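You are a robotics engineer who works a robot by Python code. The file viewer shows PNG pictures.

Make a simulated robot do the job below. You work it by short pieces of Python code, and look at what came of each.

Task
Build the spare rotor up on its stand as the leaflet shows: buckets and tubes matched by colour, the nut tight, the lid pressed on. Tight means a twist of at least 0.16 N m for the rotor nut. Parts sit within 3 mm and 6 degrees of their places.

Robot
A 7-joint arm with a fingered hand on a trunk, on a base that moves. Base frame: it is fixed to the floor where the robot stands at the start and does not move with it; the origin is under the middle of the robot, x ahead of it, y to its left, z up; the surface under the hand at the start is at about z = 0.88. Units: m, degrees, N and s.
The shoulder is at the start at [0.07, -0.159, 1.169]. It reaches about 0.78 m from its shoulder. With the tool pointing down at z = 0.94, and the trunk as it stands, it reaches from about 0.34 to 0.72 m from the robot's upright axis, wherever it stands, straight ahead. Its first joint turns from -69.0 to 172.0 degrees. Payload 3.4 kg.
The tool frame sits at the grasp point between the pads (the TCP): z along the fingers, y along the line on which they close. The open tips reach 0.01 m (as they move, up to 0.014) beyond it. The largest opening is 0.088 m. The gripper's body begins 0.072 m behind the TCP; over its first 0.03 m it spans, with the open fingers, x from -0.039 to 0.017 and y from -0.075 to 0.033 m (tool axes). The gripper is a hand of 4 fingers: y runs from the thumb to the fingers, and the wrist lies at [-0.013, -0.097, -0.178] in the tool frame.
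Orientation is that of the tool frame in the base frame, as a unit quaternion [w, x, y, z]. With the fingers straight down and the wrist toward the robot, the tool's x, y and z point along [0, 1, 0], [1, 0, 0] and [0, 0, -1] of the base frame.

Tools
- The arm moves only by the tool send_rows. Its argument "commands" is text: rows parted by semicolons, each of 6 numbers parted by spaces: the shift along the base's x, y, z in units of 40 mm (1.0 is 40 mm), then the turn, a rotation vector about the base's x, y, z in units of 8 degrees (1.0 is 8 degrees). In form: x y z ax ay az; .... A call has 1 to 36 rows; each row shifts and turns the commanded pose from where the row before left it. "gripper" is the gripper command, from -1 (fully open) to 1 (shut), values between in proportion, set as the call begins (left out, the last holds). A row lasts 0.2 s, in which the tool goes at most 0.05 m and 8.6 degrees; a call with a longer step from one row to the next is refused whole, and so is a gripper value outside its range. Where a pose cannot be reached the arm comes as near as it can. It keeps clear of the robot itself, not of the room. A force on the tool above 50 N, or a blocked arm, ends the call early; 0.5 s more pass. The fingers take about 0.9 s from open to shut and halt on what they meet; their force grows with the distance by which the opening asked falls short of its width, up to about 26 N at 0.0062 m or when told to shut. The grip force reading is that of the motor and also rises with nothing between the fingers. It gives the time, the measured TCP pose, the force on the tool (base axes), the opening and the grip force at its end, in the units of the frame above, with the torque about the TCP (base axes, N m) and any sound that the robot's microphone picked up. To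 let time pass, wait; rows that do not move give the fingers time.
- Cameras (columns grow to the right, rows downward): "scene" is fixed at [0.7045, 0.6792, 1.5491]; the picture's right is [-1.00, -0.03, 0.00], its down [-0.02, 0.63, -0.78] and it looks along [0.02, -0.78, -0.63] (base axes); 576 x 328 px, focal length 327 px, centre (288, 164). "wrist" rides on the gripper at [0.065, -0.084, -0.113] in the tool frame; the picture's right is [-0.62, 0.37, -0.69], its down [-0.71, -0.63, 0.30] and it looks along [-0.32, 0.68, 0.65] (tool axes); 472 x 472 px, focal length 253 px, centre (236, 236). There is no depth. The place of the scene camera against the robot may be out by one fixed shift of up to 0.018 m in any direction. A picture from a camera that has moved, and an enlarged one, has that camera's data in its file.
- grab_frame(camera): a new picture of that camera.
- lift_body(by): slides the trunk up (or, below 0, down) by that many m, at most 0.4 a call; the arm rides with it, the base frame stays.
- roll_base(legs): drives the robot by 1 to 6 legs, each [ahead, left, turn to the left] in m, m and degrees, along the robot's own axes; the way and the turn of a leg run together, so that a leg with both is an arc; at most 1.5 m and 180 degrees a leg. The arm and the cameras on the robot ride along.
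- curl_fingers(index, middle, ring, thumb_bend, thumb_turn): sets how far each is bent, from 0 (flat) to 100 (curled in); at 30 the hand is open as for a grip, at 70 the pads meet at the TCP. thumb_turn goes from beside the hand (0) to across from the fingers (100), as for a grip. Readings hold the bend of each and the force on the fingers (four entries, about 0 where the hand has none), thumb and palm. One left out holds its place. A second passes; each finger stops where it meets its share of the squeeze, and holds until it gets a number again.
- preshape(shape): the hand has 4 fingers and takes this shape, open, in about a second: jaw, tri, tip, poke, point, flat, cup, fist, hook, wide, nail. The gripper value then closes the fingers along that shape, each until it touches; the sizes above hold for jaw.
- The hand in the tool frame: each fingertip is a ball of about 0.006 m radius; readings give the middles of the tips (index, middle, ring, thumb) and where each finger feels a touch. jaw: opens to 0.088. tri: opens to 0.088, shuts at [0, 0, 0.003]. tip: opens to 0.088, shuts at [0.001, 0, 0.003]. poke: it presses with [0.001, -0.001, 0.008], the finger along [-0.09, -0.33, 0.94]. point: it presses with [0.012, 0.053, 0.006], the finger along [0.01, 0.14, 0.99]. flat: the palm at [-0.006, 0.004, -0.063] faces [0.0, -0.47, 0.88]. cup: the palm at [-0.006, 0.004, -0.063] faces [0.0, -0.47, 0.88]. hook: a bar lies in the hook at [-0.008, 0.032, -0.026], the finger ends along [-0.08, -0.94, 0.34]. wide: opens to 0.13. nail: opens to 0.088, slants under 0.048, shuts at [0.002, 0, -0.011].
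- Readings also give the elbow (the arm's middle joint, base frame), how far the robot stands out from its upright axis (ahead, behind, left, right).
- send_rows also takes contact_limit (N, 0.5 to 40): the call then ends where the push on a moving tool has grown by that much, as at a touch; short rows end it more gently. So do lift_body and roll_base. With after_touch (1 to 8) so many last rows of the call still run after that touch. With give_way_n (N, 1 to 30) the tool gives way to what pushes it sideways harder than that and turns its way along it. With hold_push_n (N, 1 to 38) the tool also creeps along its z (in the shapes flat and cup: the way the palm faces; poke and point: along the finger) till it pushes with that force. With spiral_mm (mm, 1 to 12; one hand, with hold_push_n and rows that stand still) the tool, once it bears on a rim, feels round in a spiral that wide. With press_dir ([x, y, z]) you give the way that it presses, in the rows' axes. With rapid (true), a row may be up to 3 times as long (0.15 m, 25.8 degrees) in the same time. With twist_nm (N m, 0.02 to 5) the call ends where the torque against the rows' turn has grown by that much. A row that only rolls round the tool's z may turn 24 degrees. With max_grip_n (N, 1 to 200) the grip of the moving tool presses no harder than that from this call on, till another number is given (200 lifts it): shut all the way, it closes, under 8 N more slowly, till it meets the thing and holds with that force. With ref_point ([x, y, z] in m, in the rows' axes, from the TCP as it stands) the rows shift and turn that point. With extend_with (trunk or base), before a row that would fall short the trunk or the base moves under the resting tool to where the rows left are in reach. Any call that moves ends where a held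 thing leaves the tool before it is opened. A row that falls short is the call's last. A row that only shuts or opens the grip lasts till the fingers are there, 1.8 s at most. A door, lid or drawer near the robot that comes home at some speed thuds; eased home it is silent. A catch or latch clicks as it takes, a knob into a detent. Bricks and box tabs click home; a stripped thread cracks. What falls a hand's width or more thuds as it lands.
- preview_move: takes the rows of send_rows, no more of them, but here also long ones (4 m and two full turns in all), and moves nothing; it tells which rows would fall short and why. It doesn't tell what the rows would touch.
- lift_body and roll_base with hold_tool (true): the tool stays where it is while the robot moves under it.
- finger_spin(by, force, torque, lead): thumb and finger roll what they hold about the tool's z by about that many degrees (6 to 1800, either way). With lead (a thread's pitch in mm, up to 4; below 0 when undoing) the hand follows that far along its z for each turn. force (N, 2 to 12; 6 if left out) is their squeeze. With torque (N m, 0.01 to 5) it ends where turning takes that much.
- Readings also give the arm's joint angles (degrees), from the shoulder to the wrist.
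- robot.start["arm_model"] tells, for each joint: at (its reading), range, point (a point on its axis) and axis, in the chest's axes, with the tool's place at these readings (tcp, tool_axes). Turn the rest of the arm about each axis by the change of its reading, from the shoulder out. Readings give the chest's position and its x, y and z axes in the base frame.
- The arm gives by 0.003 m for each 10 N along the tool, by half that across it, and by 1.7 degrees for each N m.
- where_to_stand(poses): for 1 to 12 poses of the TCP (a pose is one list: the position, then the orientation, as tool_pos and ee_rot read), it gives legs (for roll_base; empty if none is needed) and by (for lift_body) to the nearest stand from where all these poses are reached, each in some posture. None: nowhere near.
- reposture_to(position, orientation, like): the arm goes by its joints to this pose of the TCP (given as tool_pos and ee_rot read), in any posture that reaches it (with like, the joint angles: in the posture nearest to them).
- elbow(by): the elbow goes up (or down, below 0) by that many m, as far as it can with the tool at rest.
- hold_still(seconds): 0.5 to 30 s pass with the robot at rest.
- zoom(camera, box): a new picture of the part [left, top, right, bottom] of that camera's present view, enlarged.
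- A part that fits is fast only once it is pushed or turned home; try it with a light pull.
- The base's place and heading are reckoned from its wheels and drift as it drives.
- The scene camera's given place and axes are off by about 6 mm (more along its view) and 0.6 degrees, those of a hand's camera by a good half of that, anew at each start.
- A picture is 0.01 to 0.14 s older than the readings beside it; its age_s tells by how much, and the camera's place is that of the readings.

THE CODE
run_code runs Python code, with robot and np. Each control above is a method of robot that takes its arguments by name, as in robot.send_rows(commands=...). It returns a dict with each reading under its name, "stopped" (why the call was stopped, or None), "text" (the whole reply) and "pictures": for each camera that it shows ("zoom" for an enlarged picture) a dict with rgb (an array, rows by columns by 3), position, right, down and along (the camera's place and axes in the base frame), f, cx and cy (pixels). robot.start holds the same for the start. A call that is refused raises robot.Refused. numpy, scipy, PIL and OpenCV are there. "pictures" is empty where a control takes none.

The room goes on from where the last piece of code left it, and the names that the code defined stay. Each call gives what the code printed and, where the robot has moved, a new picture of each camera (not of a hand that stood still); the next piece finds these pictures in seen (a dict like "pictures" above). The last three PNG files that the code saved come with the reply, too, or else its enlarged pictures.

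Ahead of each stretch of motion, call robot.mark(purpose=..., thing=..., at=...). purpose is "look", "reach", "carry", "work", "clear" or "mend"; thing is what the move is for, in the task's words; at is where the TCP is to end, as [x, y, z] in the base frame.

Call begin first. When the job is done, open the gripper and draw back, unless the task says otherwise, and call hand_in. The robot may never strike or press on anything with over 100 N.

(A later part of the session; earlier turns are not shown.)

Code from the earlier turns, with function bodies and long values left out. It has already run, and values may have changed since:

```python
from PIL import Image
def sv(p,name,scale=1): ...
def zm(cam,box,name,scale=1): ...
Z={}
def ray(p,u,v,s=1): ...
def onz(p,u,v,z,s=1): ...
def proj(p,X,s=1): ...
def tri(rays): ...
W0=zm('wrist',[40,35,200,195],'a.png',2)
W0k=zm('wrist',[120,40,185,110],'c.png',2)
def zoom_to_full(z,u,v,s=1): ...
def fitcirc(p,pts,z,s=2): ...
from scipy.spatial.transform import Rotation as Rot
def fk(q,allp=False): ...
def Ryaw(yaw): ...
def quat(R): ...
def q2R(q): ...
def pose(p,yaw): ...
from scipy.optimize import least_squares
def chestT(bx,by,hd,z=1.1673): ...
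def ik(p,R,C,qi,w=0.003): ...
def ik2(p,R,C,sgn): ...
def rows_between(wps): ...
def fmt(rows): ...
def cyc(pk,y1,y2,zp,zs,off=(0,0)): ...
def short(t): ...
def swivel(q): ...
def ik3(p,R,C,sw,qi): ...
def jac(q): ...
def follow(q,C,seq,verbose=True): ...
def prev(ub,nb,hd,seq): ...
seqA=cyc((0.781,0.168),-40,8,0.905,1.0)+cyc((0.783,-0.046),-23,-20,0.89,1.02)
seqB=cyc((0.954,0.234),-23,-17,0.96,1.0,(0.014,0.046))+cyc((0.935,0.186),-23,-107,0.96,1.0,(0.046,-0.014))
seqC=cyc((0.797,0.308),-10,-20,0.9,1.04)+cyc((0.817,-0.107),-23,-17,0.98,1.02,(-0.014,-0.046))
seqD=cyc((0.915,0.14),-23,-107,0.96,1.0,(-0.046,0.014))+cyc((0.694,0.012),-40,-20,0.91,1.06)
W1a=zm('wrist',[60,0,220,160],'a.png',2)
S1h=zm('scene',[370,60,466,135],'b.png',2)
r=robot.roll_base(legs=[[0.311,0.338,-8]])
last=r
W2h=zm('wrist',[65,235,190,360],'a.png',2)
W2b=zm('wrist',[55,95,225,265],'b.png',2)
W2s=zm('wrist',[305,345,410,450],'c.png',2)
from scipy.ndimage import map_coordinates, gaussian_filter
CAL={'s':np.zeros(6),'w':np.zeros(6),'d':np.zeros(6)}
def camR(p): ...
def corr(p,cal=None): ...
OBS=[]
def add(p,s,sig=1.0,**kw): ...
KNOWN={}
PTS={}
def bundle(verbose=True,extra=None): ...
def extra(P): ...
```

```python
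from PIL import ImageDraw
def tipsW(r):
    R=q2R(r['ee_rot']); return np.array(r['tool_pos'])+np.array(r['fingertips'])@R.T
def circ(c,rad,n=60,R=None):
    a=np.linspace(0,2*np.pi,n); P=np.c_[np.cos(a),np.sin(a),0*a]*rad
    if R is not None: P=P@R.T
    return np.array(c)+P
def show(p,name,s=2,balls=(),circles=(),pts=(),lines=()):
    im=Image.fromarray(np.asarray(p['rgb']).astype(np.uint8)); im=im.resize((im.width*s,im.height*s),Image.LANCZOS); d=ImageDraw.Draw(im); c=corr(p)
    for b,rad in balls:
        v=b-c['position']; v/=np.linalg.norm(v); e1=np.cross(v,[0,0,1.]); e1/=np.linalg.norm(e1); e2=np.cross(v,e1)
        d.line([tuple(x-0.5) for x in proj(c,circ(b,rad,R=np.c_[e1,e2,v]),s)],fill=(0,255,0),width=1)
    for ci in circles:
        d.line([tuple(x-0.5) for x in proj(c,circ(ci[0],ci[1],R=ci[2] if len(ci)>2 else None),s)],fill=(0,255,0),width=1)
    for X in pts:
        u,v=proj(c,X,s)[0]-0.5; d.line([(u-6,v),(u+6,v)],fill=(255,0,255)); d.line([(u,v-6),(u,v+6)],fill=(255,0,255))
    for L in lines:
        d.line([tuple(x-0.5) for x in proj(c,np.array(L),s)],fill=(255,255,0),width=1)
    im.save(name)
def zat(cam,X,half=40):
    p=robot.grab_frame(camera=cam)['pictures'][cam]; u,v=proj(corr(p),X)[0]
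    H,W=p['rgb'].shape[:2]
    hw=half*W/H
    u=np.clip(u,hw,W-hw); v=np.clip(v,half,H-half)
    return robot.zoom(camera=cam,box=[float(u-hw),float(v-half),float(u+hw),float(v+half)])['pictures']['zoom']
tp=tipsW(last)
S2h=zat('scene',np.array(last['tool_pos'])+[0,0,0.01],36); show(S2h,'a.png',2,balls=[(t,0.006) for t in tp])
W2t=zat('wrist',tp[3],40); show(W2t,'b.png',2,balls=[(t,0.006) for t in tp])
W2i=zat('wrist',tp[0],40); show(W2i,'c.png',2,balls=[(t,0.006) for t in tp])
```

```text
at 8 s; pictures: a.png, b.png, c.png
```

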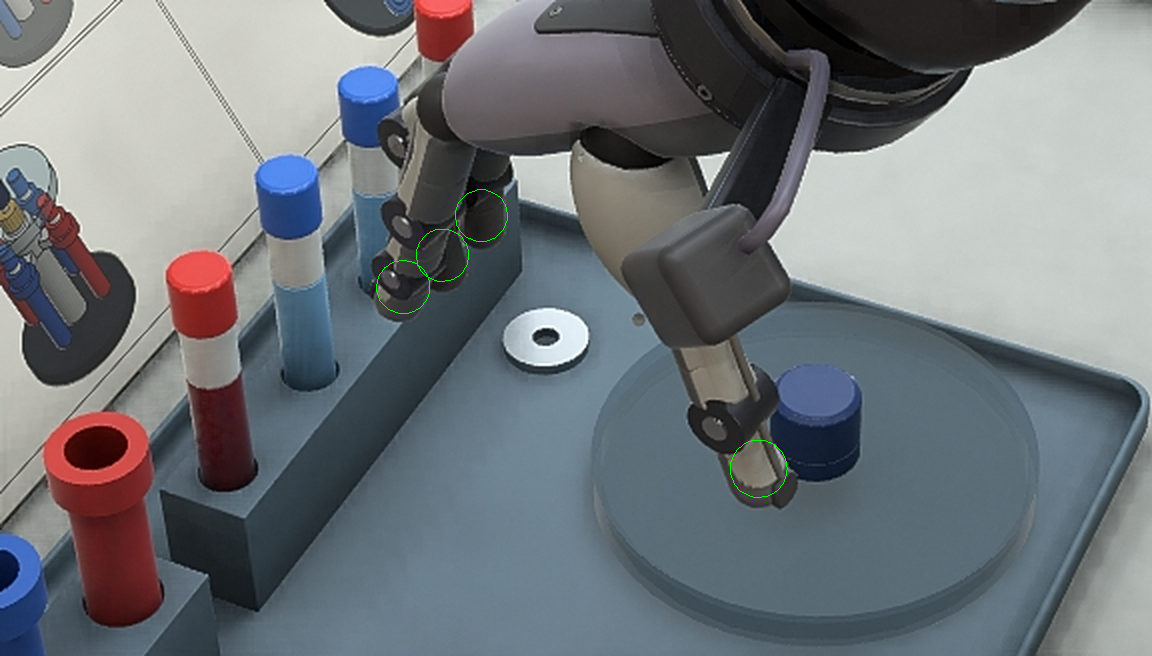

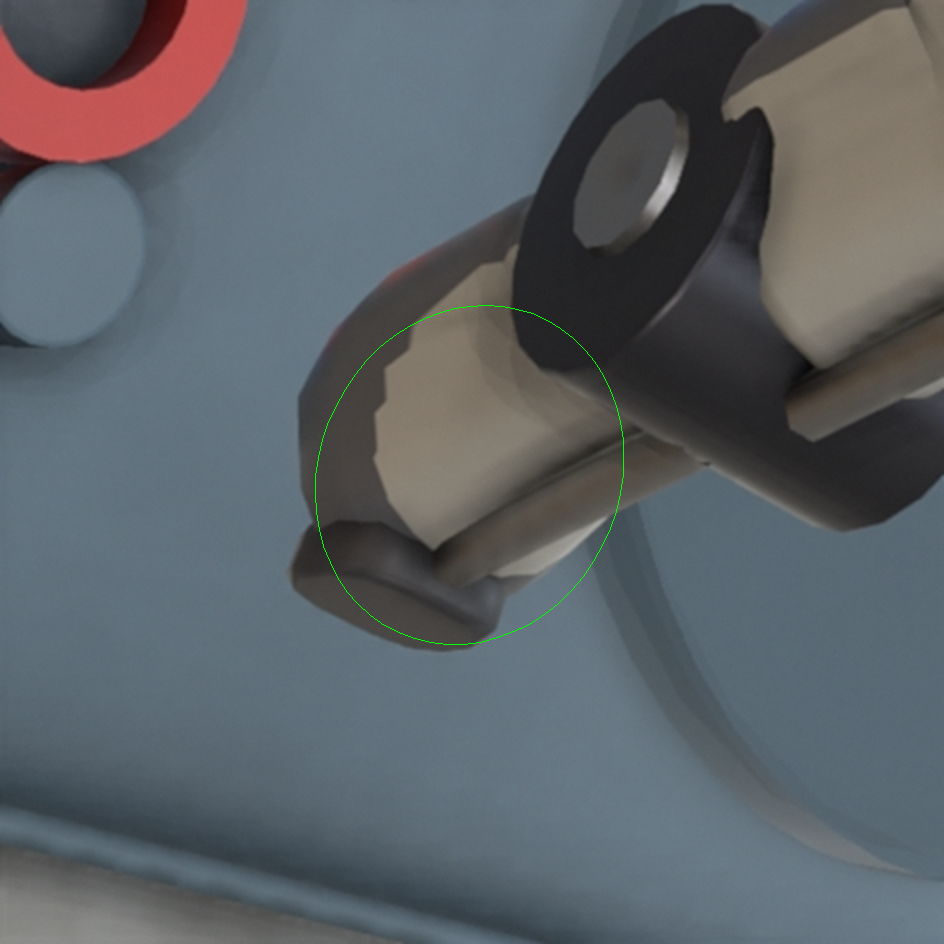

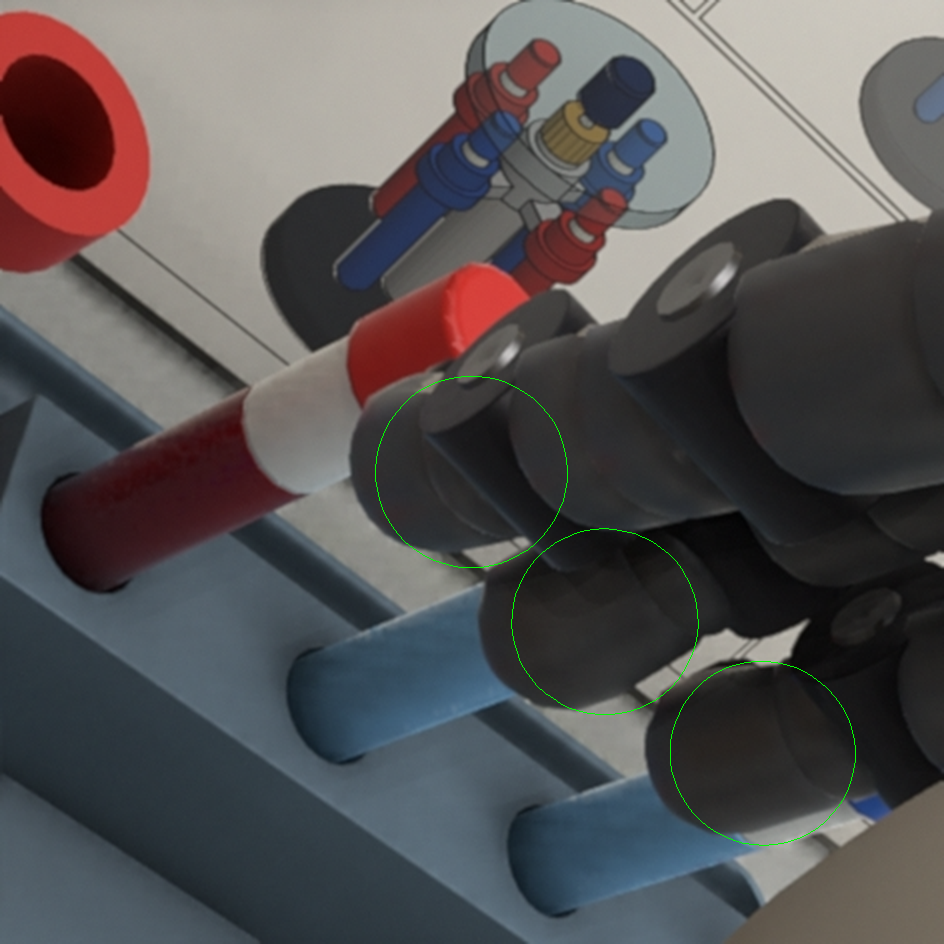

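```python
print(proj(corr(S2h),corr(W2t)['position'],2), proj(corr(S1h),corr(W1a)['position'],2))
for n,t in zip(['fi','fm','fr','ft'],tp): KNOWN[n]=(t+[0,0,-0.0005],0.0008)
add(S2h,2,fi=(402,294),fm=(442,263),fr=(481,223),ft=(757,478))
add(W2i,2,sig=5,fi=(442,460),fm=(572,616),fr=(738,752))
add(W2t,2,sig=12,ft=(445,455))
bundle(extra=extra)
print(proj(corr(S2h),corr(W2t)['position'],2), proj(corr(S1h),corr(W1a)['position'],2))
r=robot.preshape(shape='tri'); last=r; print(r['text'])
```

```text
[[669.92   281.2987]] [[830.0779 324.8166]]
cost 13.597147010040285 n 199
{'s': array([ 0.0004,  0.0054,  0.0031,  0.0006, -0.0079, -0.0022]), 'w': array([ 0.001 , -0.0004, -0.0006,  0.0051,  0.0005,  0.003 ]), 'd': array([-0.0039, -0.0057,  0.0007, -0.0001, -0.0004,  0.0083])}
sd [0.0026 0.0024 0.0046 0.0033 0.0039 0.0036 0.0008 0.001  0.0017 0.0041 0.0034 0.003  0.0036 0.0036 0.001  0.0019 0.0018 0.0043]
b1 [0.9533 0.2468 0.977 ] [0.002  0.0016 0.0023]
b2 [0.934  0.2002 0.9771] [0.0018 0.0018 0.0023]
b3 [0.9149 0.1535 0.9771] [0.0016 0.002  0.0023]
b4 [0.8955 0.107  0.9771] [0.0015 0.0023 0.0023]
blueF [0.8073 0.1226 0.8872] [0.0011 0.0022 0.0031]
blueN [0.767  0.2109 0.8872] [0.001  0.0016 0.0031]
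col [ 0.5704 -0.3278  0.9761] [0.0026 0.0028 0.0017]
fi [0.7959 0.176  1.0959] [0.0005 0.0007 0.0006]
fm [0.7882 0.164  1.095 ] [0.0005 0.0007 0.0006]
fr [0.78   0.153  1.0981] [0.0005 0.0007 0.0006]
ft [0.7138 0.2327 1.0969] [0.0006 0.0007 0.0007]
hub [0.7873 0.1664 0.9075] [0.001  0.002  0.0033]
k1 [ 0.5675 -0.3162  0.991 ] [0.0026 0.0028 0.0016]
k2 [ 0.5795 -0.3192  0.9907] [0.0026 0.0027 0.0016]
k4 [ 0.5613 -0.336   0.9909] [0.0027 0.0028 0.0016]
knob [0.7006 0.0116 0.9145] [0.0014 0.003  0.003 ]
peg [0.7159 0.1469 0.8837] [0.001  0.0022 0.0037]
r1btl [0.9756 0.2558 0.9175] [0.0023 0.0017 0.0029]
r1fbl [0.9445 0.2686 0.8774] [0.0022 0.0017 0.0033]
r1fbr [0.8738 0.0969 0.8774] [0.0015 0.0025 0.0033]
r1ftl [0.944  0.2687 0.9176] [0.0021 0.0016 0.0028]
r1ftr [0.8731 0.0978 0.9176] [0.0014 0.0024 0.0029]
r2btl [0.8937 0.063  0.9161] [0.0016 0.0028 0.0031]
r2fbl [0.8668 0.0733 0.8774] [0.0014 0.0026 0.0033]
r2fbr [ 0.8013 -0.0853  0.8774] [0.0016 0.0037 0.0033]
r2ftl [0.867  0.0731 0.9162] [0.0014 0.0026 0.0031]
r2ftr [ 0.801  -0.0859  0.9161] [0.0015 0.0037 0.0031]
redL [0.8314 0.1869 0.8872] [0.0012 0.0018 0.0031]
redR [0.7429 0.1465 0.8871] [0.001  0.0019 0.0031]
stud [ 0.5704 -0.3278  1.0447] [0.0026 0.0028 0.0015]
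t3 [ 0.8384 -0.0339  0.9945] [0.0013 0.0033 0.0025]
t4 [ 0.8198 -0.0778  0.9943] [0.0014 0.0036 0.0025]
washer [ 0.7902 -0.048   0.8803] [0.0015 0.0034 0.0034]
big [('k1', array([ 2.4, -1. ]))]
[[673.7594 282.8856]] [[832.4359 327.0348]]
time_s: 8.6
tool_pos: [0.7512, 0.1993, 1.1009]
ee_rot: [-0.002, 0.896, 0.445, 0.0]
force: [0.3, -0.9, 0.1]
wrist_torque: [-0.01, -0.02, -0.02]
finger_gap: 0.0863
grip_force: 0.0
shape: tri
bend: [31.0, 30.0, 93.0, 30.0, 97.0]
finger forces: [0.0, 0.0, 0.0, 0.0, 0.0, 0.0]
fingertips: [[0.0071, 0.0491, 0.0014], [-0.0076, 0.0502, 0.003], [-0.0209, -0.0061, -0.0436], [0.0, -0.0509, 0.0013]]
joint angles: [136.6, 33.6, 65.2, 122.9, -90.6, -86.9, 111.7]
elbow: [0.5399, -0.0108, 1.3384]
trunk travel left (down, up): [-0.791, 0.049]
robot x, y, heading: [0.3326, 0.3173, -7.5]
stands out: [0.487, 0.259, 0.264, 0.363]
chest position: [0.3313, 0.3108, 1.1686]
chest axes: [[0.992, -0.1265, -0.0004], [0.1265, 0.992, 0.0009], [0.0003, -0.001, 1.0]]
at 9 s; pictures: scene, wrist
```

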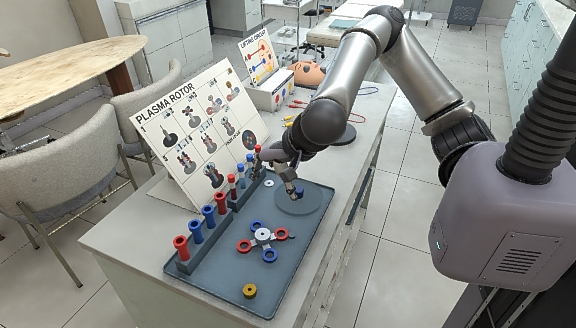

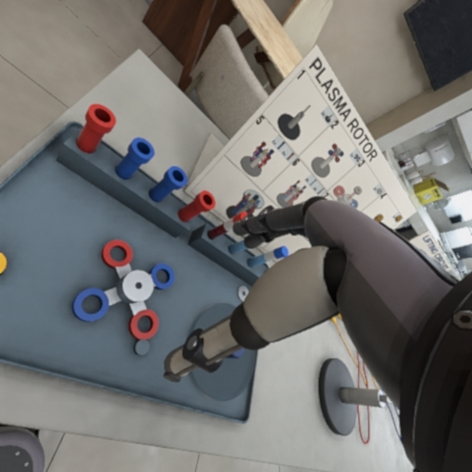

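```python
def cur(): return np.array(last['tool_pos'],float), q2R(last['ee_rot'])
def yaw_of(R): return np.degrees(np.arctan2(R[1,1],R[0,1]))
def blend_path(P,rad):
    P=[np.array(p,float) for p in P]; out=[P[0]]
    for i in range(1,len(P)-1):
        a=P[i-1]-P[i]; b=P[i+1]-P[i]; la=np.linalg.norm(a); lb=np.linalg.norm(b)
        r_=rad[i-1] if hasattr(rad,'__len__') else rad
        ra,rb=(r_ if hasattr(r_,'__len__') else (r_,r_))
        A=P[i]+a/la*min(ra,la*(1 if i==1 else .5)); B=P[i]+b/lb*min(rb,lb*(1 if i==len(P)-2 else .5))
        for t in np.linspace(0,1,25): out.append((1-t)**2*A+2*t*(1-t)*P[i]+t*t*B)
    out.append(P[-1]); out=np.array(out)
    s=np.r_[0,np.cumsum(np.linalg.norm(np.diff(out,axis=0),axis=1)+1e-9)]
    return out,s
def plan(wps,R1=None,rad=0.04,vmax=0.04,acc=0.012,turn=(0.0,1.0),wmax=7.5,start=None,v0=0.006,v1=0.004):
    p0,R0=start if start is not None else cur()
    if R1 is None: R1=R0
    elif np.isscalar(R1): R1=Ryaw(R1)
    P,s=blend_path([p0]+list(wps),rad); L=s[-1]
    rv=Rot.from_matrix(R1@R0.T).as_rotvec(); ang=np.degrees(np.linalg.norm(rv))
    ss=np.linspace(0,L,800)
    a,b=turn
    if a>1 or b>1 or b<0: a=(a-1)/L if a>=1 else a; b=1+b/L if b<0 else b   # a=1+d: after d metres; b=-d: d metres before the end
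    x=np.clip((ss/L-a)/(b-a),0,1); fr=0.5*x+0.5*x*x*(3-2*x)
    dfr=np.gradient(fr,ss)*ang
    v=np.minimum.reduce([np.full_like(ss,vmax),np.sqrt(v0**2+2*acc*ss),np.sqrt(v1**2+2*acc*(L-ss)),wmax/np.maximum(dfr,1e-9)])
    for i in range(1,len(v)): v[i]=min(v[i],np.sqrt(v[i-1]**2+2*acc*(ss[1])))
    for i in range(len(v)-2,-1,-1): v[i]=min(v[i],np.sqrt(v[i+1]**2+2*acc*(ss[1])))
    t=np.r_[0,np.cumsum(np.diff(ss)/(0.5*(v[1:]+v[:-1])))]
    n=max(1,int(np.ceil(t[-1]))); sk=np.interp(np.linspace(0,t[-1],n+1),t,ss)
    pk=np.array([np.interp(sk,s,P[:,j]) for j in range(3)]).T; fk_=np.interp(sk,ss,fr)
    rows=np.c_[np.diff(pk,axis=0)/0.04,np.outer(np.diff(fk_),np.degrees(rv))/8]
    return rows
def brief(r):
    p=np.array(r['tool_pos']); R=q2R(r['ee_rot'])
    print('t',r['time_s'],'pos',p,'yaw %.1f'%yaw_of(R),'zax',R[:2,2],'F',r['force'],'T',r['wrist_torque'],'gap',r['finger_gap'],'ff',r['finger forces'],'q',r['joint angles'],'stop:',r['stopped'])
    ex=[l for l in r['text'].split('\n') if l.split(':')[0] not in ('time_s','tool_pos','ee_rot','force','wrist_torque','finger_gap','grip_force','shape','bend','finger forces','fingertips','joint angles','elbow','trunk travel left (down, up)','robot x, y, heading','stands out','chest position','chest axes')]
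    if ex: print('   ',' | '.join(ex))
def send(rows,check=True,**kw):
    global last
    rows=np.atleast_2d(rows); cmd=fmt(rows)
    if check:
        t=robot.preview_move(commands=cmd)['text']
        if 'every row' not in t: print('PREVIEW',t); raise RuntimeError('short')
    last=robot.send_rows(commands=cmd,**kw); brief(last); return last
def gval(gap): return float(np.clip(1-2*gap/0.0865,-1,1))
def mark(pu,th,at): robot.mark(purpose=pu,thing=th,at=[float(v) for v in at])
hub=PTS['hub'].copy()
mark('reach','rotor hub',[hub[0],hub[1],0.902])
rows=plan([[hub[0],hub[1],0.99],[hub[0],hub[1],0.935]],-37.0); print(len(rows))
send(rows,gripper=gval(0.062)); print(last['fingertips'])
W3h=zat('wrist',hub,75); show(W3h,'a.png',2,circles=[(hub,0.0193),(hub,0.0046)]+[(PTS[n],0.011) for n in ('redL','redR','blueF','blueN')])
S3h=zat('scene',hub+[0,0,0.02],30); show(S3h,'b.png',2,balls=[(t,0.006) for t in tipsW(last)],circles=[(hub,0.0193)])
```

```text
7
t 10.5 pos [0.7871 0.1681 0.933 ] yaw -37.2 zax [-0.0036  0.0027] F [-1.0, -0.2, -1.1] T [0.01, -0.04, -0.03] gap 0.0662 ff [0.0, 0.0, 0.1, 0.0, 0.0, 0.0] q [117.8, 30.9, 48.8, 120.3, -116.9, -73.3, 123.8] stop: None
    joints allow a turn about the tool's z of: [80.0, -70.0]
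[[0.0079, 0.0386, 0.0025], [-0.0071, 0.0372, 0.0034], [-0.0203, -0.0056, -0.0468], [-0.0001, -0.0381, 0.0036]]
at 10 s; pictures: scene, wrist, a.png, b.png
```

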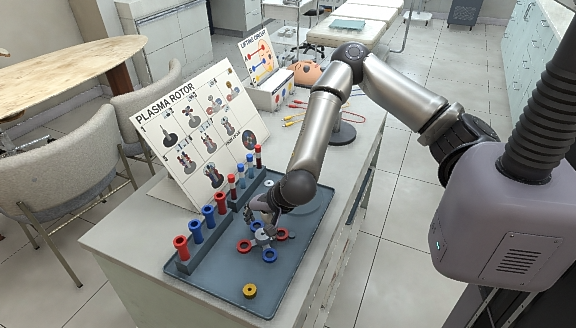

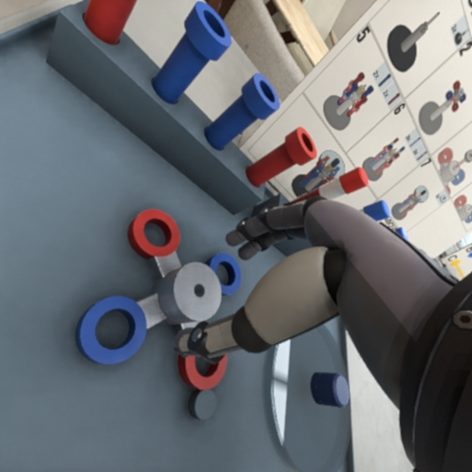

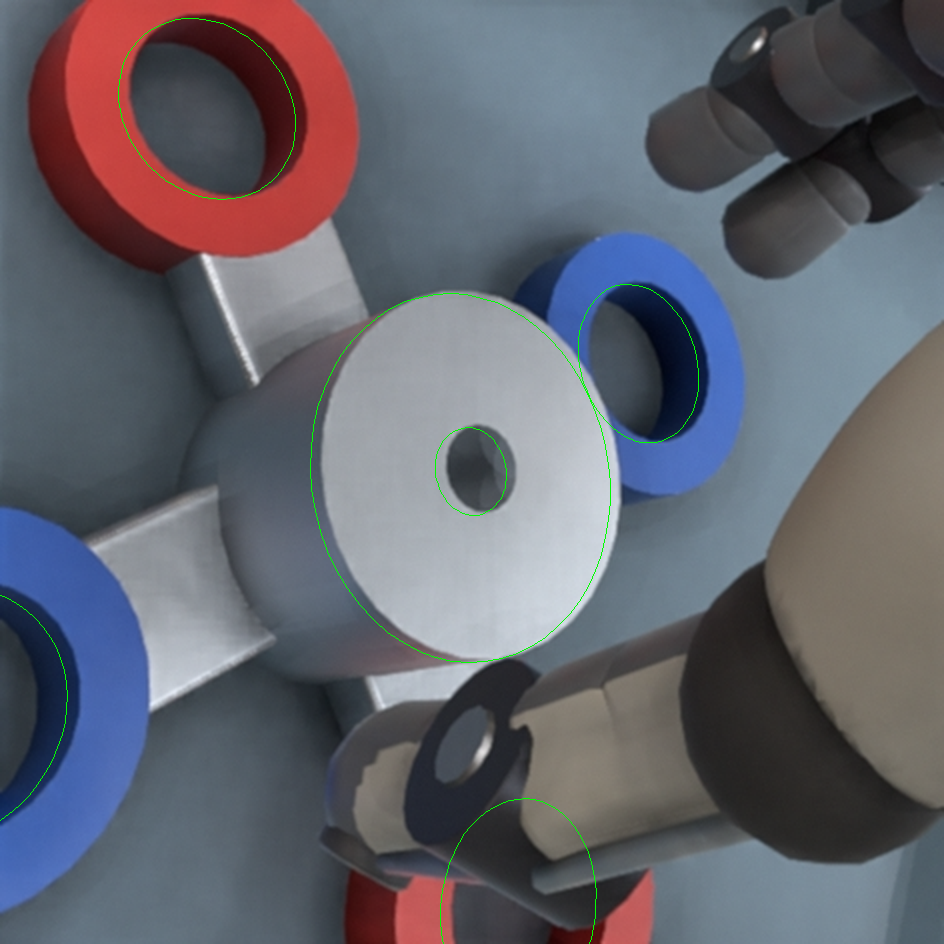

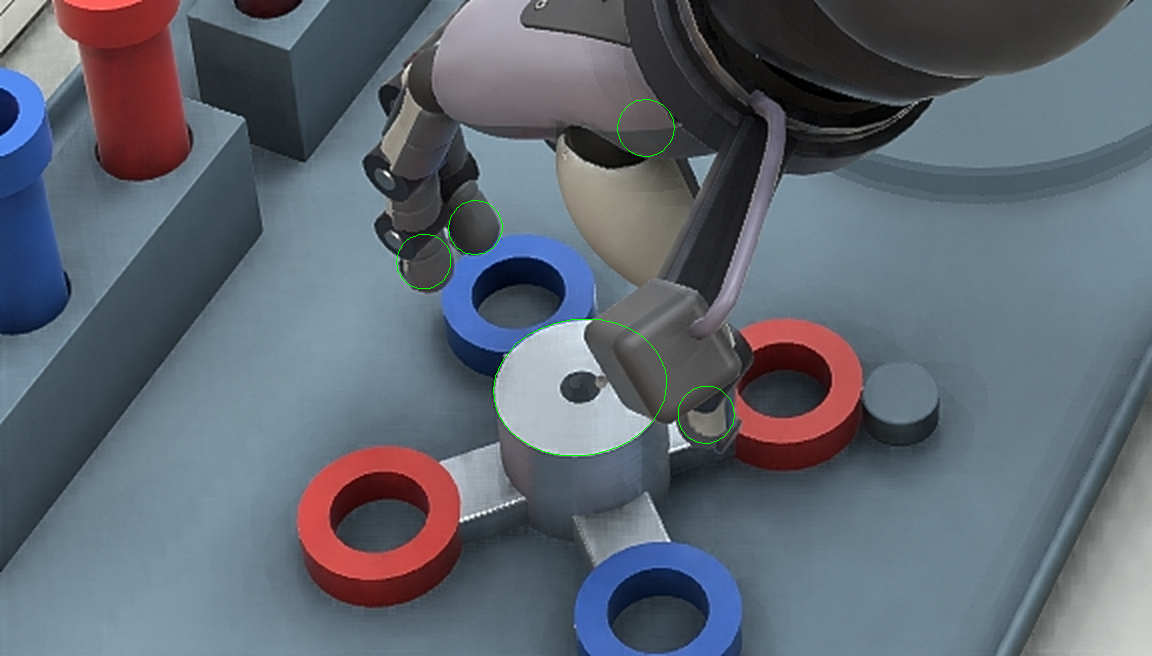

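```python
add(W3h,2,sig=2,hub=(481,468),redL=(219,107),blueF=(648,362))
tp=tipsW(last)
for n,t in zip(['fi3','fm3'],tp): KNOWN[n]=(t+[0,0,-0.0005],0.0008)
add(S3h,2,fi3=(425,265),fm3=(474,228))
add(W3h,2,sig=4,fi3=(697,140),fm3=(775,226))
W3b=zm('wrist',[170,0,390,220],'c.png',2)
bundle(verbose=False,extra=extra); print(PTS['hub'],CAL)
hub=PTS['hub'].copy()
rows=plan([[hub[0],hub[1],0.9025]],-37.0,vmax=0.015)
send(rows)
```

```text
[0.787  0.1678 0.9102] {'s': array([-0.0004,  0.007 ,  0.0053,  0.0026, -0.007 , -0.0018]), 'w': array([ 0.0004, -0.0004, -0.0012,  0.0056,  0.0025,  0.0032]), 'd': array([-0.0024, -0.0037,  0.0009, -0.    , -0.0007,  0.0077])}
t 11.4 pos [0.7867 0.1669 0.9036] yaw -36.7 zax [-0.0009 -0.0072] F [0.5, 0.2, 0.5] T [-0.02, 0.0, 0.0] gap 0.0662 ff [0.0, 0.9, 0.0, 0.0, 0.1, 0.1] q [113.5, 29.4, 47.4, 118.8, -121.4, -72.5, 126.4] stop: None
    touch: [-, [-0.009, 0.0376, 0.0101], -, -] | joints allow a turn about the tool's z of: [80.0, -220.0]
at 11 s; pictures: scene, wrist, c.png
```

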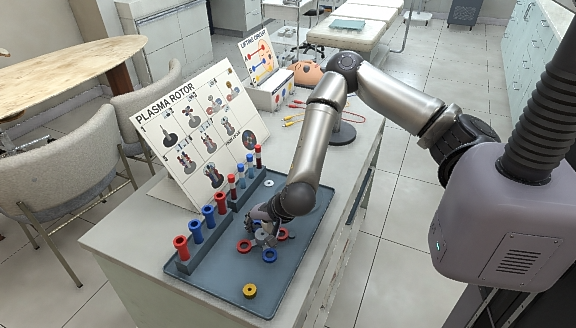

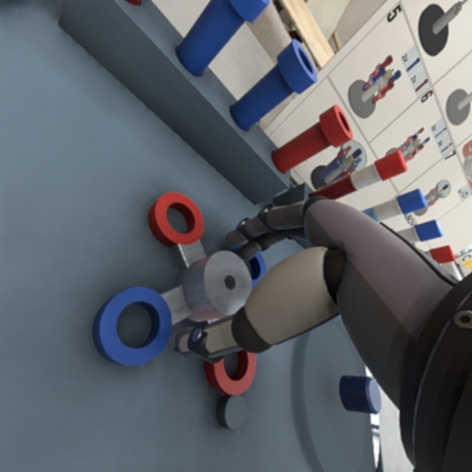

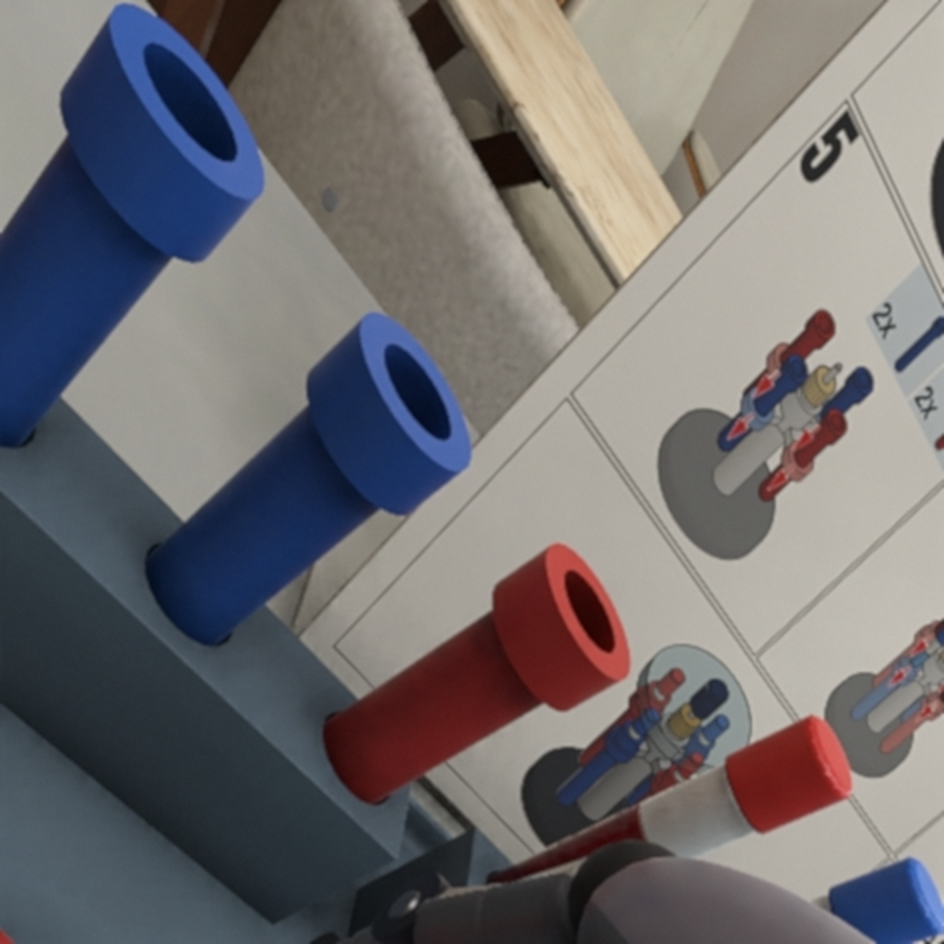

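```python
add(W3b,2,sig=2,b2=(191,101),b3=(418,391),b4=(589,610))
_ex=extra
def extra(P):
    return np.r_[_ex(P),(P['blueF'][2]-0.8935)/0.0005]
bundle(verbose=True,extra=extra)
hub=PTS['hub'].copy(); p,R=cur()
d=np.r_[hub[:2]-p[:2],0.003]; print(d)
send([np.r_[d/0.04,0,0,0]]+[np.zeros(6)]*4,gripper=1.0,max_grip_n=20,check=False); print(last['fingertips'])
W4h=zat('wrist',hub,75); show(W4h,'a.png',2,circles=[(hub,0.0193),(hub,0.0046)]+[(PTS[n],0.011) for n in ('redL','redR','blueF','blueN')])
```

```text
cost 19.451138595630955 n 226
{'s': array([-0.0016,  0.007 ,  0.0039,  0.0029, -0.0053, -0.0029]), 'w': array([ 0.0005, -0.0009, -0.0037,  0.0052,  0.0021,  0.0031]), 'd': array([-0.0015, -0.0033,  0.001 ,  0.0001, -0.0008,  0.0083])}
sd [0.002  0.0015 0.0024 0.002  0.0028 0.0028 0.0005 0.0006 0.0014 0.0022 0.0019 0.0027 0.0023 0.0029 0.0009 0.0019 0.0018 0.0041]
b1 [0.9515 0.2492 0.9804] [0.0009 0.0011 0.001 ]
b2 [0.9323 0.2026 0.9804] [0.0008 0.001  0.001 ]
b3 [0.9133 0.1563 0.9804] [0.0008 0.0011 0.001 ]
b4 [0.8941 0.1101 0.9804] [0.0008 0.0011 0.001 ]
blueF [0.8059 0.1269 0.8931] [0.0006 0.0008 0.0005]
blueN [0.7661 0.2141 0.893 ] [0.0006 0.0009 0.0007]
col [ 0.5701 -0.3244  0.9794] [0.0018 0.0021 0.0012]
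fi [0.7961 0.1761 1.096 ] [0.0005 0.0007 0.0006]
fi3 [0.8221 0.1509 0.9297] [0.0005 0.0006 0.0007]
fm [0.7883 0.164  1.0951] [0.0005 0.0007 0.0006]
fm3 [0.8125 0.1396 0.9294] [0.0005 0.0007 0.0007]
fr [0.7801 0.1529 1.0982] [0.0005 0.0007 0.0006]
ft [0.7139 0.233  1.097 ] [0.0005 0.0007 0.0007]
hub [0.7864 0.1698 0.9126] [0.0006 0.0013 0.0017]
k1 [ 0.5672 -0.3129  0.9942] [0.0018 0.0021 0.0011]
k2 [ 0.5792 -0.3159  0.9938] [0.0018 0.002  0.0011]
k4 [ 0.561  -0.3326  0.9941] [0.0019 0.0021 0.0011]
knob [0.7001 0.016  0.9193] [0.001  0.0018 0.0015]
peg [0.7155 0.1506 0.8892] [0.0006 0.0015 0.0022]
r1btl [0.9731 0.2582 0.9221] [0.0011 0.0011 0.0012]
r1fbl [0.9421 0.2709 0.8825] [0.0011 0.0011 0.0014]
r1fbr [0.872  0.1006 0.8825] [0.0009 0.0014 0.0014]
r1ftl [0.9417 0.271  0.9221] [0.0011 0.001  0.0012]
r1ftr [0.8714 0.1014 0.9221] [0.0008 0.0013 0.0012]
r2btl [0.8917 0.067  0.921 ] [0.0009 0.0015 0.0014]
r2fbl [0.8651 0.0771 0.8825] [0.0008 0.0014 0.0014]
r2fbr [ 0.7999 -0.0804  0.8826] [0.0012 0.0019 0.0014]
r2ftl [0.8653 0.077  0.921 ] [0.0008 0.0014 0.0013]
r2ftr [ 0.7997 -0.0809  0.9209] [0.0012 0.0019 0.0014]
redL [0.8298 0.1903 0.893 ] [0.0006 0.0008 0.0007]
redR [0.7423 0.1504 0.893 ] [0.0006 0.0009 0.0007]
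stud [ 0.5701 -0.3244  1.0476] [0.0018 0.0021 0.0011]
t3 [ 0.837  -0.0292  0.9987] [0.001  0.0017 0.0012]
t4 [ 0.8185 -0.0728  0.9985] [0.0011 0.0018 0.0012]
washer [ 0.7888 -0.0433  0.8856] [0.0011 0.0018 0.0016]
big [('k1', array([ 2.5, -1.2]))]
[-0.0003  0.0029  0.003 ]
t 13.0 pos [0.7875 0.1691 0.9055] yaw -36.7 zax [-0.0018 -0.0054] F [0.1, 0.6, -0.1] T [-0.01, -0.01, 0.0] gap 0.0319 ff [1.1, 1.1, 0.1, 0.0, 1.7, 0.0] q [113.8, 29.0, 47.8, 118.9, -120.7, -72.8, 126.4] stop: None
    mean force: [0.06, -0.27, 0.43] | touch: [[0.0064, 0.0144, 0.0036], [-0.006, 0.0165, 0.0032], -, [-0.0006, -0.0204, 0.003]] | joints allow a turn about the tool's z of: [80.0, -220.0]
[[0.0064, 0.0203, 0.0038], [-0.0071, 0.0205, 0.0034], [-0.0203, -0.0056, -0.0468], [0.0, -0.0257, 0.0033]]
at 13 s; pictures: scene, wrist, a.png
```

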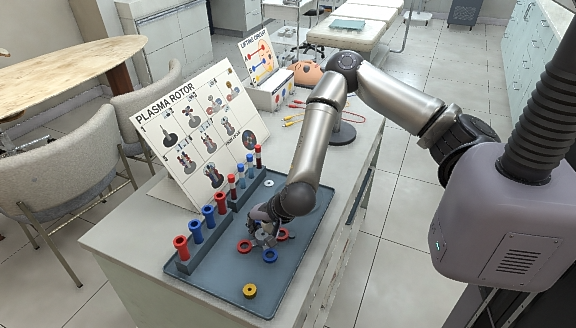

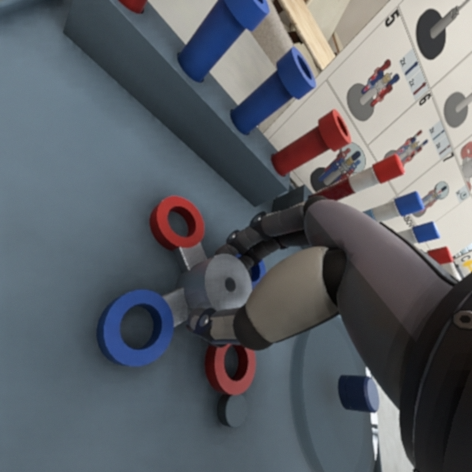

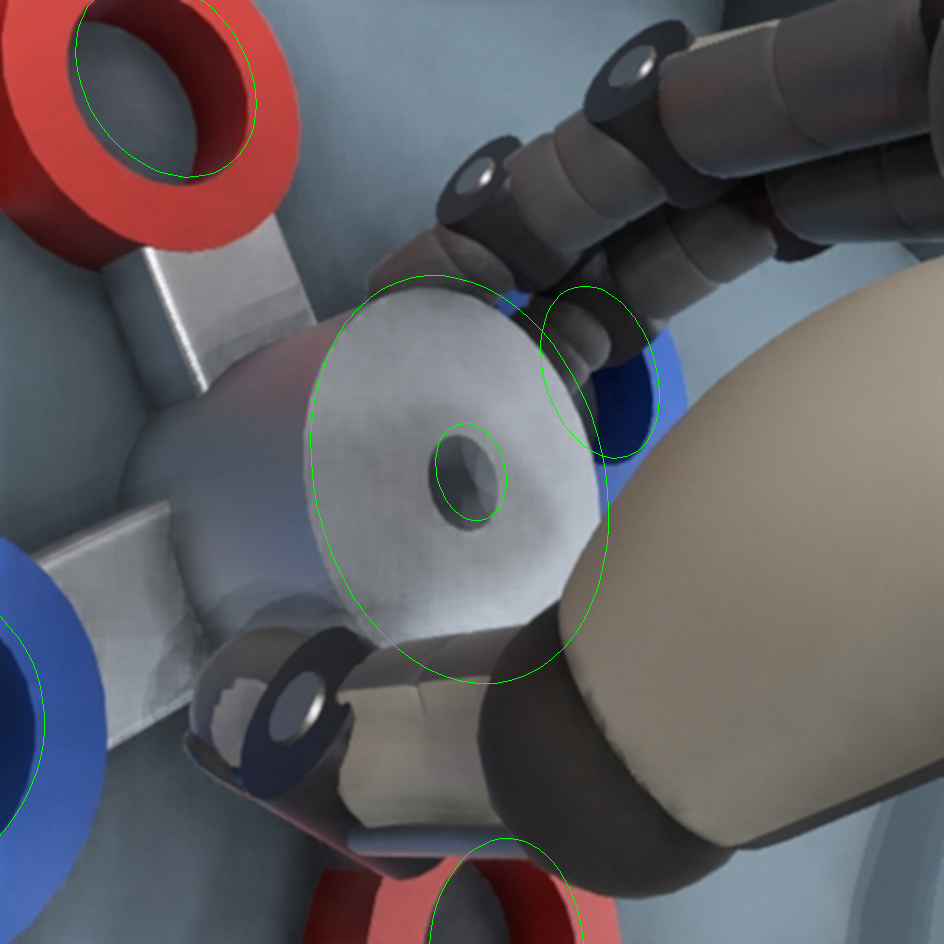

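```python
print(last['grip_force'],last['bend'])
last=robot.hold_still(seconds=0.5); brief(last); print(last['grip_force'],last['bend'],last['fingertips'])
```

```text
18.1 [57.0, 56.0, 95.0, 53.0, 100.0]
t 13.5 pos [0.7873 0.1694 0.9052] yaw -36.7 zax [ 0.     -0.0045] F [-0.5, -0.3, 0.7] T [-0.02, 0.03, 0.02] gap 0.028 ff [9.3, 9.8, 0.0, 0.0, 18.6, 0.0] q [113.7, 29.0, 47.8, 118.9, -120.7, -72.8, 126.4] stop: None
    mean force: [-0.03, 0.44, 0.16] | touch: [[0.0059, 0.0166, 0.0029], [-0.0067, 0.0152, 0.0026], -, [-0.0002, -0.02, 0.0016]]
20.4 [58.0, 58.0, 98.0, 55.0, 100.0] [[0.0068, 0.0194, 0.0033], [-0.0081, 0.0199, 0.0028], [-0.0205, -0.0069, -0.05], [0.0014, -0.0229, 0.0029]]
at 13 s; pictures: scene, wrist
```

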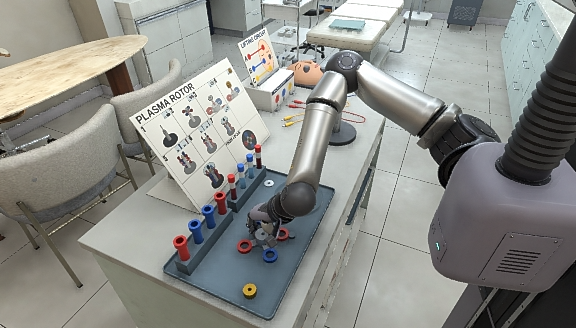

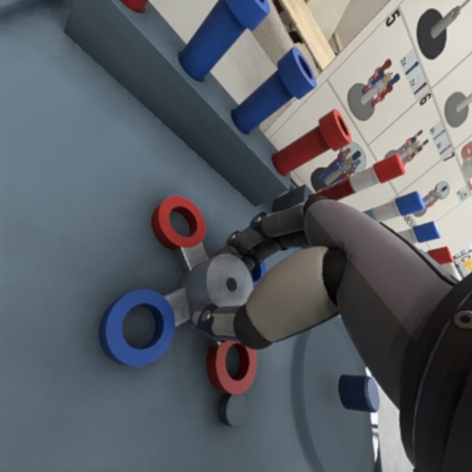

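```python
p,R=cur(); stud=PTS['stud'].copy()
pose_grip=(p,R)
W4g=zat('wrist',hub,120)
mark('carry','rotor hub',[stud[0],stud[1],1.085])
rows=plan([[p[0],p[1],1.02],[0.66,-0.13,1.095],[stud[0],stud[1],1.088]],11.3,rad=[(0.08,0.12),0.12],turn=(1.04,1.0)); print(len(rows))
send(rows); print(last['fingertips'])
p,R=cur()
W5=zat('wrist',p+[0,0,-0.02],110); sv(W5,'a.png',2)
S5=zat('scene',p+[0,0,-0.035],27.4); sv(S5,'b.png',2)
```

```text
19
t 18.5 pos [ 0.5697 -0.3242  1.0896] yaw 11.2 zax [0.0056 0.0006] F [0.0, 0.5, -1.8] T [0.0, 0.01, -0.01] gap 0.0259 ff [9.1, 10.1, 0.0, 0.0, 18.3, 0.0] q [145.3, 101.5, 74.6, 63.0, -86.4, -98.2, -52.3] stop: None
    touch: [[0.0059, 0.0155, 0.0029], [-0.0086, 0.0167, 0.0032], -, [-0.0019, -0.0193, 0.0012]] | joints allow a turn about the tool's z of: [130.0, -30.0]
[[0.0073, 0.018, 0.003], [-0.0081, 0.0199, 0.0028], [-0.0209, -0.0041, -0.0552], [-0.0013, -0.0227, 0.0023]]
at 18 s; pictures: scene, wrist, a.png, b.png
```

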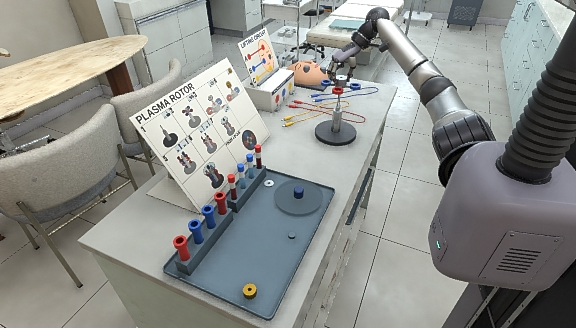

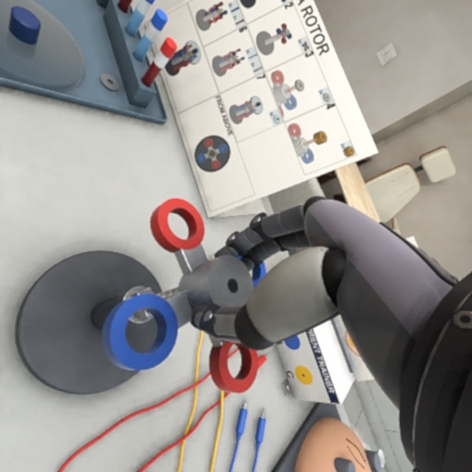

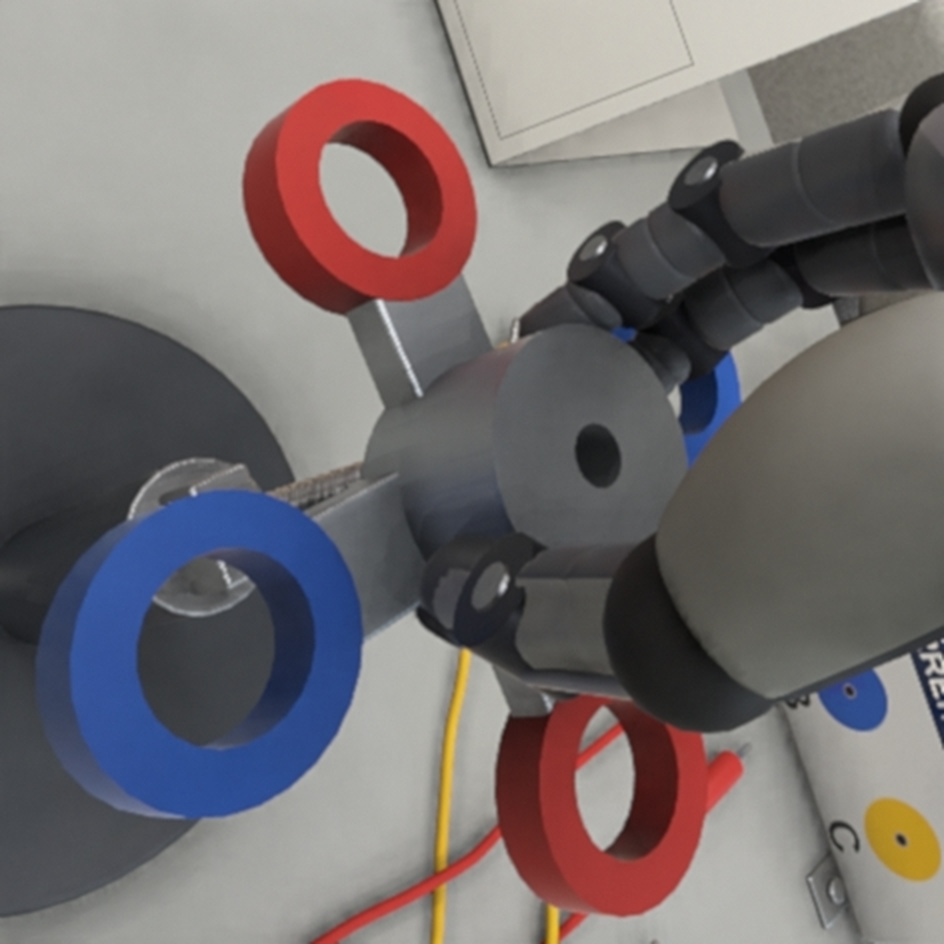

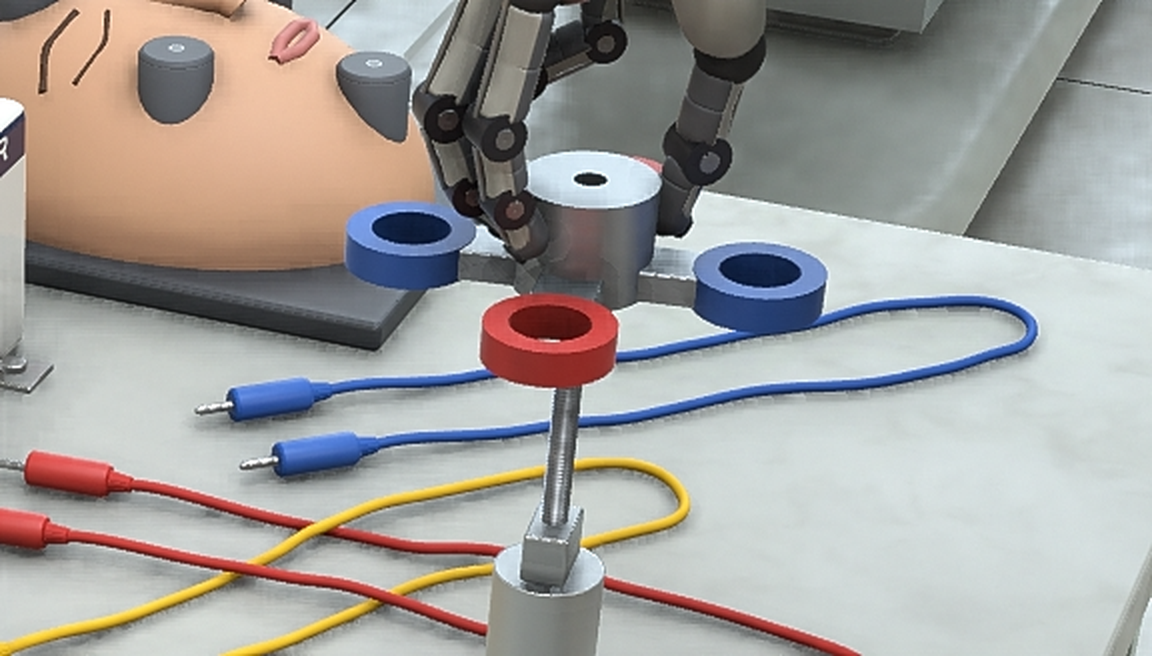

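```python
_G={}
def img(p):
    k=id(p['rgb'])
    if k not in _G: _G[k]=(p['rgb'],np.stack([gaussian_filter(np.asarray(p['rgb'])[...,c].astype(float),0.8) for c in range(3)]))
    return _G[k][1]
def arc(c,rad,R=None,a0=0,a1=360,n=48):
    a=np.radians(np.linspace(a0,a1,n)); P=np.c_[np.cos(a),np.sin(a),0*a]*rad
    if R is not None: P=P@R.T
    return np.array(c)+P
def sil(cp,A,B,rad,side,n=16):
    A=np.array(A);B=np.array(B); ax=(B-A)/np.linalg.norm(B-A); v=cp['position']-A; v=v-ax*(v@ax); d=np.linalg.norm(v); v/=d
    nn=np.cross(ax,v); s=rad/d
    return A+np.linspace(0,1,n)[:,None]*(B-A)+rad*(s*v+side*np.sqrt(1-s*s)*nn)
def facing(cp,c,rad,R=None,half=75,n=30,back=False):
    R=np.eye(3) if R is None else R
    v=R.T@(cp['position']-c); a=np.degrees(np.arctan2(v[1],v[0]))+(180 if back else 0)
    return arc(c,rad,R,a-half,a+half,n)
def edges(p,uv,w,thr=3.0):
    I=img(p); t=np.gradient(uv,axis=0); t/=np.linalg.norm(t,axis=1)[:,None]+1e-12; n=np.c_[t[:,1],-t[:,0]]
    s=np.arange(-w,w+0.01,0.25); Q=uv[:,None,:]+n[:,None,:]*s[None,:,None]-0.5
    V=np.mean([np.stack([map_coordinates(I[c],[Q[...,1]+k*t[:,1:2],Q[...,0]+k*t[:,0:1]],order=1,mode='nearest') for c in range(3)]) for k in (-1.5,0,1.5)],axis=0)
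    g=np.linalg.norm(np.gradient(V,0.25,axis=2),axis=0); g=gaussian_filter(g,(0,2))
    sc=g*(1-0.5*(s/w)**2); j=np.argmax(sc,1); ii=np.arange(len(j))
    ok=(j>1)&(j<len(s)-2)&(g[ii,j]>thr)&(uv[:,0]>3)&(uv[:,1]>3)&(uv[:,0]<I.shape[2]-3)&(uv[:,1]<I.shape[1]-3)
    return uv+n*s[j][:,None],n,ok
def efit(model,x0,prior,ws=(8,5,3,2),draw=None,s=2,quiet=False):
    x=np.array(x0,float); x0=x.copy(); prior=np.array(prior,float)
    for w in ws:
        M=model(x); E=[edges(p,proj(cp,X),w*(p.get('wk',1))) for p,cp,X in M]
        def f(x):
            return np.concatenate([(((proj(cp,X)-e)*n).sum(1)[ok])/0.5 for (p,cp,X),(e,n,ok) in zip(model(x),E)]+[(x-x0)/prior])
        so=least_squares(f,x,x_scale=prior,loss='cauchy',f_scale=max(1.0,w/2)); x=so.x
    sd=np.sqrt(np.diag(np.linalg.pinv(so.jac.T@so.jac))); r=so.fun[:-len(x)]*0.5
    if not quiet: print('efit n',len(r),'inl',int((np.abs(r)<0.7).sum()),'med %.2f'%np.median(np.abs(r)),'x',x,'sd',sd)
    if draw:
        M=model(x)
        for p,name in draw:
            im=Image.fromarray(np.asarray(p['rgb']).astype(np.uint8)); im=im.resize((im.width*s,im.height*s),Image.LANCZOS); d=ImageDraw.Draw(im)
            for pp,cp,X in M:
                if pp is p:
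                    for u,v in proj(cp,X,s)-0.5: d.ellipse([u-1,v-1,u+1,v+1],fill=(0,255,0))
            im.save(name)
    return x
def Rxy(a,b,yaw=0): return Rot.from_rotvec([a,b,0]).as_matrix()@Rot.from_euler('z',yaw).as_matrix()
def hubmodel(pics,rings):
    cps=[corr(p) for p in pics]
    def m(x):
        c=x[:3]; R=Rxy(x[3],x[4],x[5]); rr,dz,ro,ri,rb,rh=x[6:12]; out=[]
        for p,cp,rg in zip(pics,cps,rings):
            out+=[(p,cp,arc(c,rb,R)),(p,cp,arc(c,rh,R,n=24))]
            for k in rg:
                cc=c+R@np.array([rr*np.cos(k*np.pi/2),rr*np.sin(k*np.pi/2),-dz])
                out+=[(p,cp,arc(cc,ro,R)),(p,cp,arc(cc,ri,R))]
        return out
    return m
xh=efit(hubmodel([Z['hub'],W2h,W3h],[range(4)]*3),np.r_[PTS['hub'],0,0,np.radians(24.5),0.048,0.02,0.018,0.011,0.019,0.0045],[.003]*3+[.02]*3+[.001]*6,ws=(5,3,2))
HUBDIM=xh[6:]; print(np.degrees(xh[5]))
p,R=cur(); pg,Rg=pose_grip
c0=p+R@Rg.T@(xh[:3]-pg)
x5=efit(hubmodel([W5,S5],[(0,1,2),(0,1,3)]),np.r_[c0,0,0,np.radians(72.5),HUBDIM],[.003]*3+[.05]*3+[.00002]*6,ws=(10,6,3,2),draw=[(W5,'a.png'),(S5,'b.png')])
print(c0,np.degrees(x5[3:6]))
```

```text
efit n 1205 inl 1115 med 0.21 x [0.7864 0.1699 0.9127 0.0018 0.0022 0.4267 0.0481 0.0201 0.018  0.0109 0.0191 0.0044] sd [0.     0.     0.0001 0.0006 0.0005 0.0003 0.     0.     0.     0.     0.     0.    ]
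24.45051403189482
efit n 691 inl 561 med 0.26 x [ 0.5691 -0.3269  1.0967  0.0088  0.0092  1.2967  0.0481  0.0201  0.018   0.011   0.019   0.0044] sd [0.     0.     0.     0.0006 0.0007 0.0004 0.     0.     0.     0.     0.     0.    ]
[ 0.5687 -0.3246  1.0971] [ 0.5022  0.5274 74.2939]
at 18 s; pictures: a.png, b.png
```

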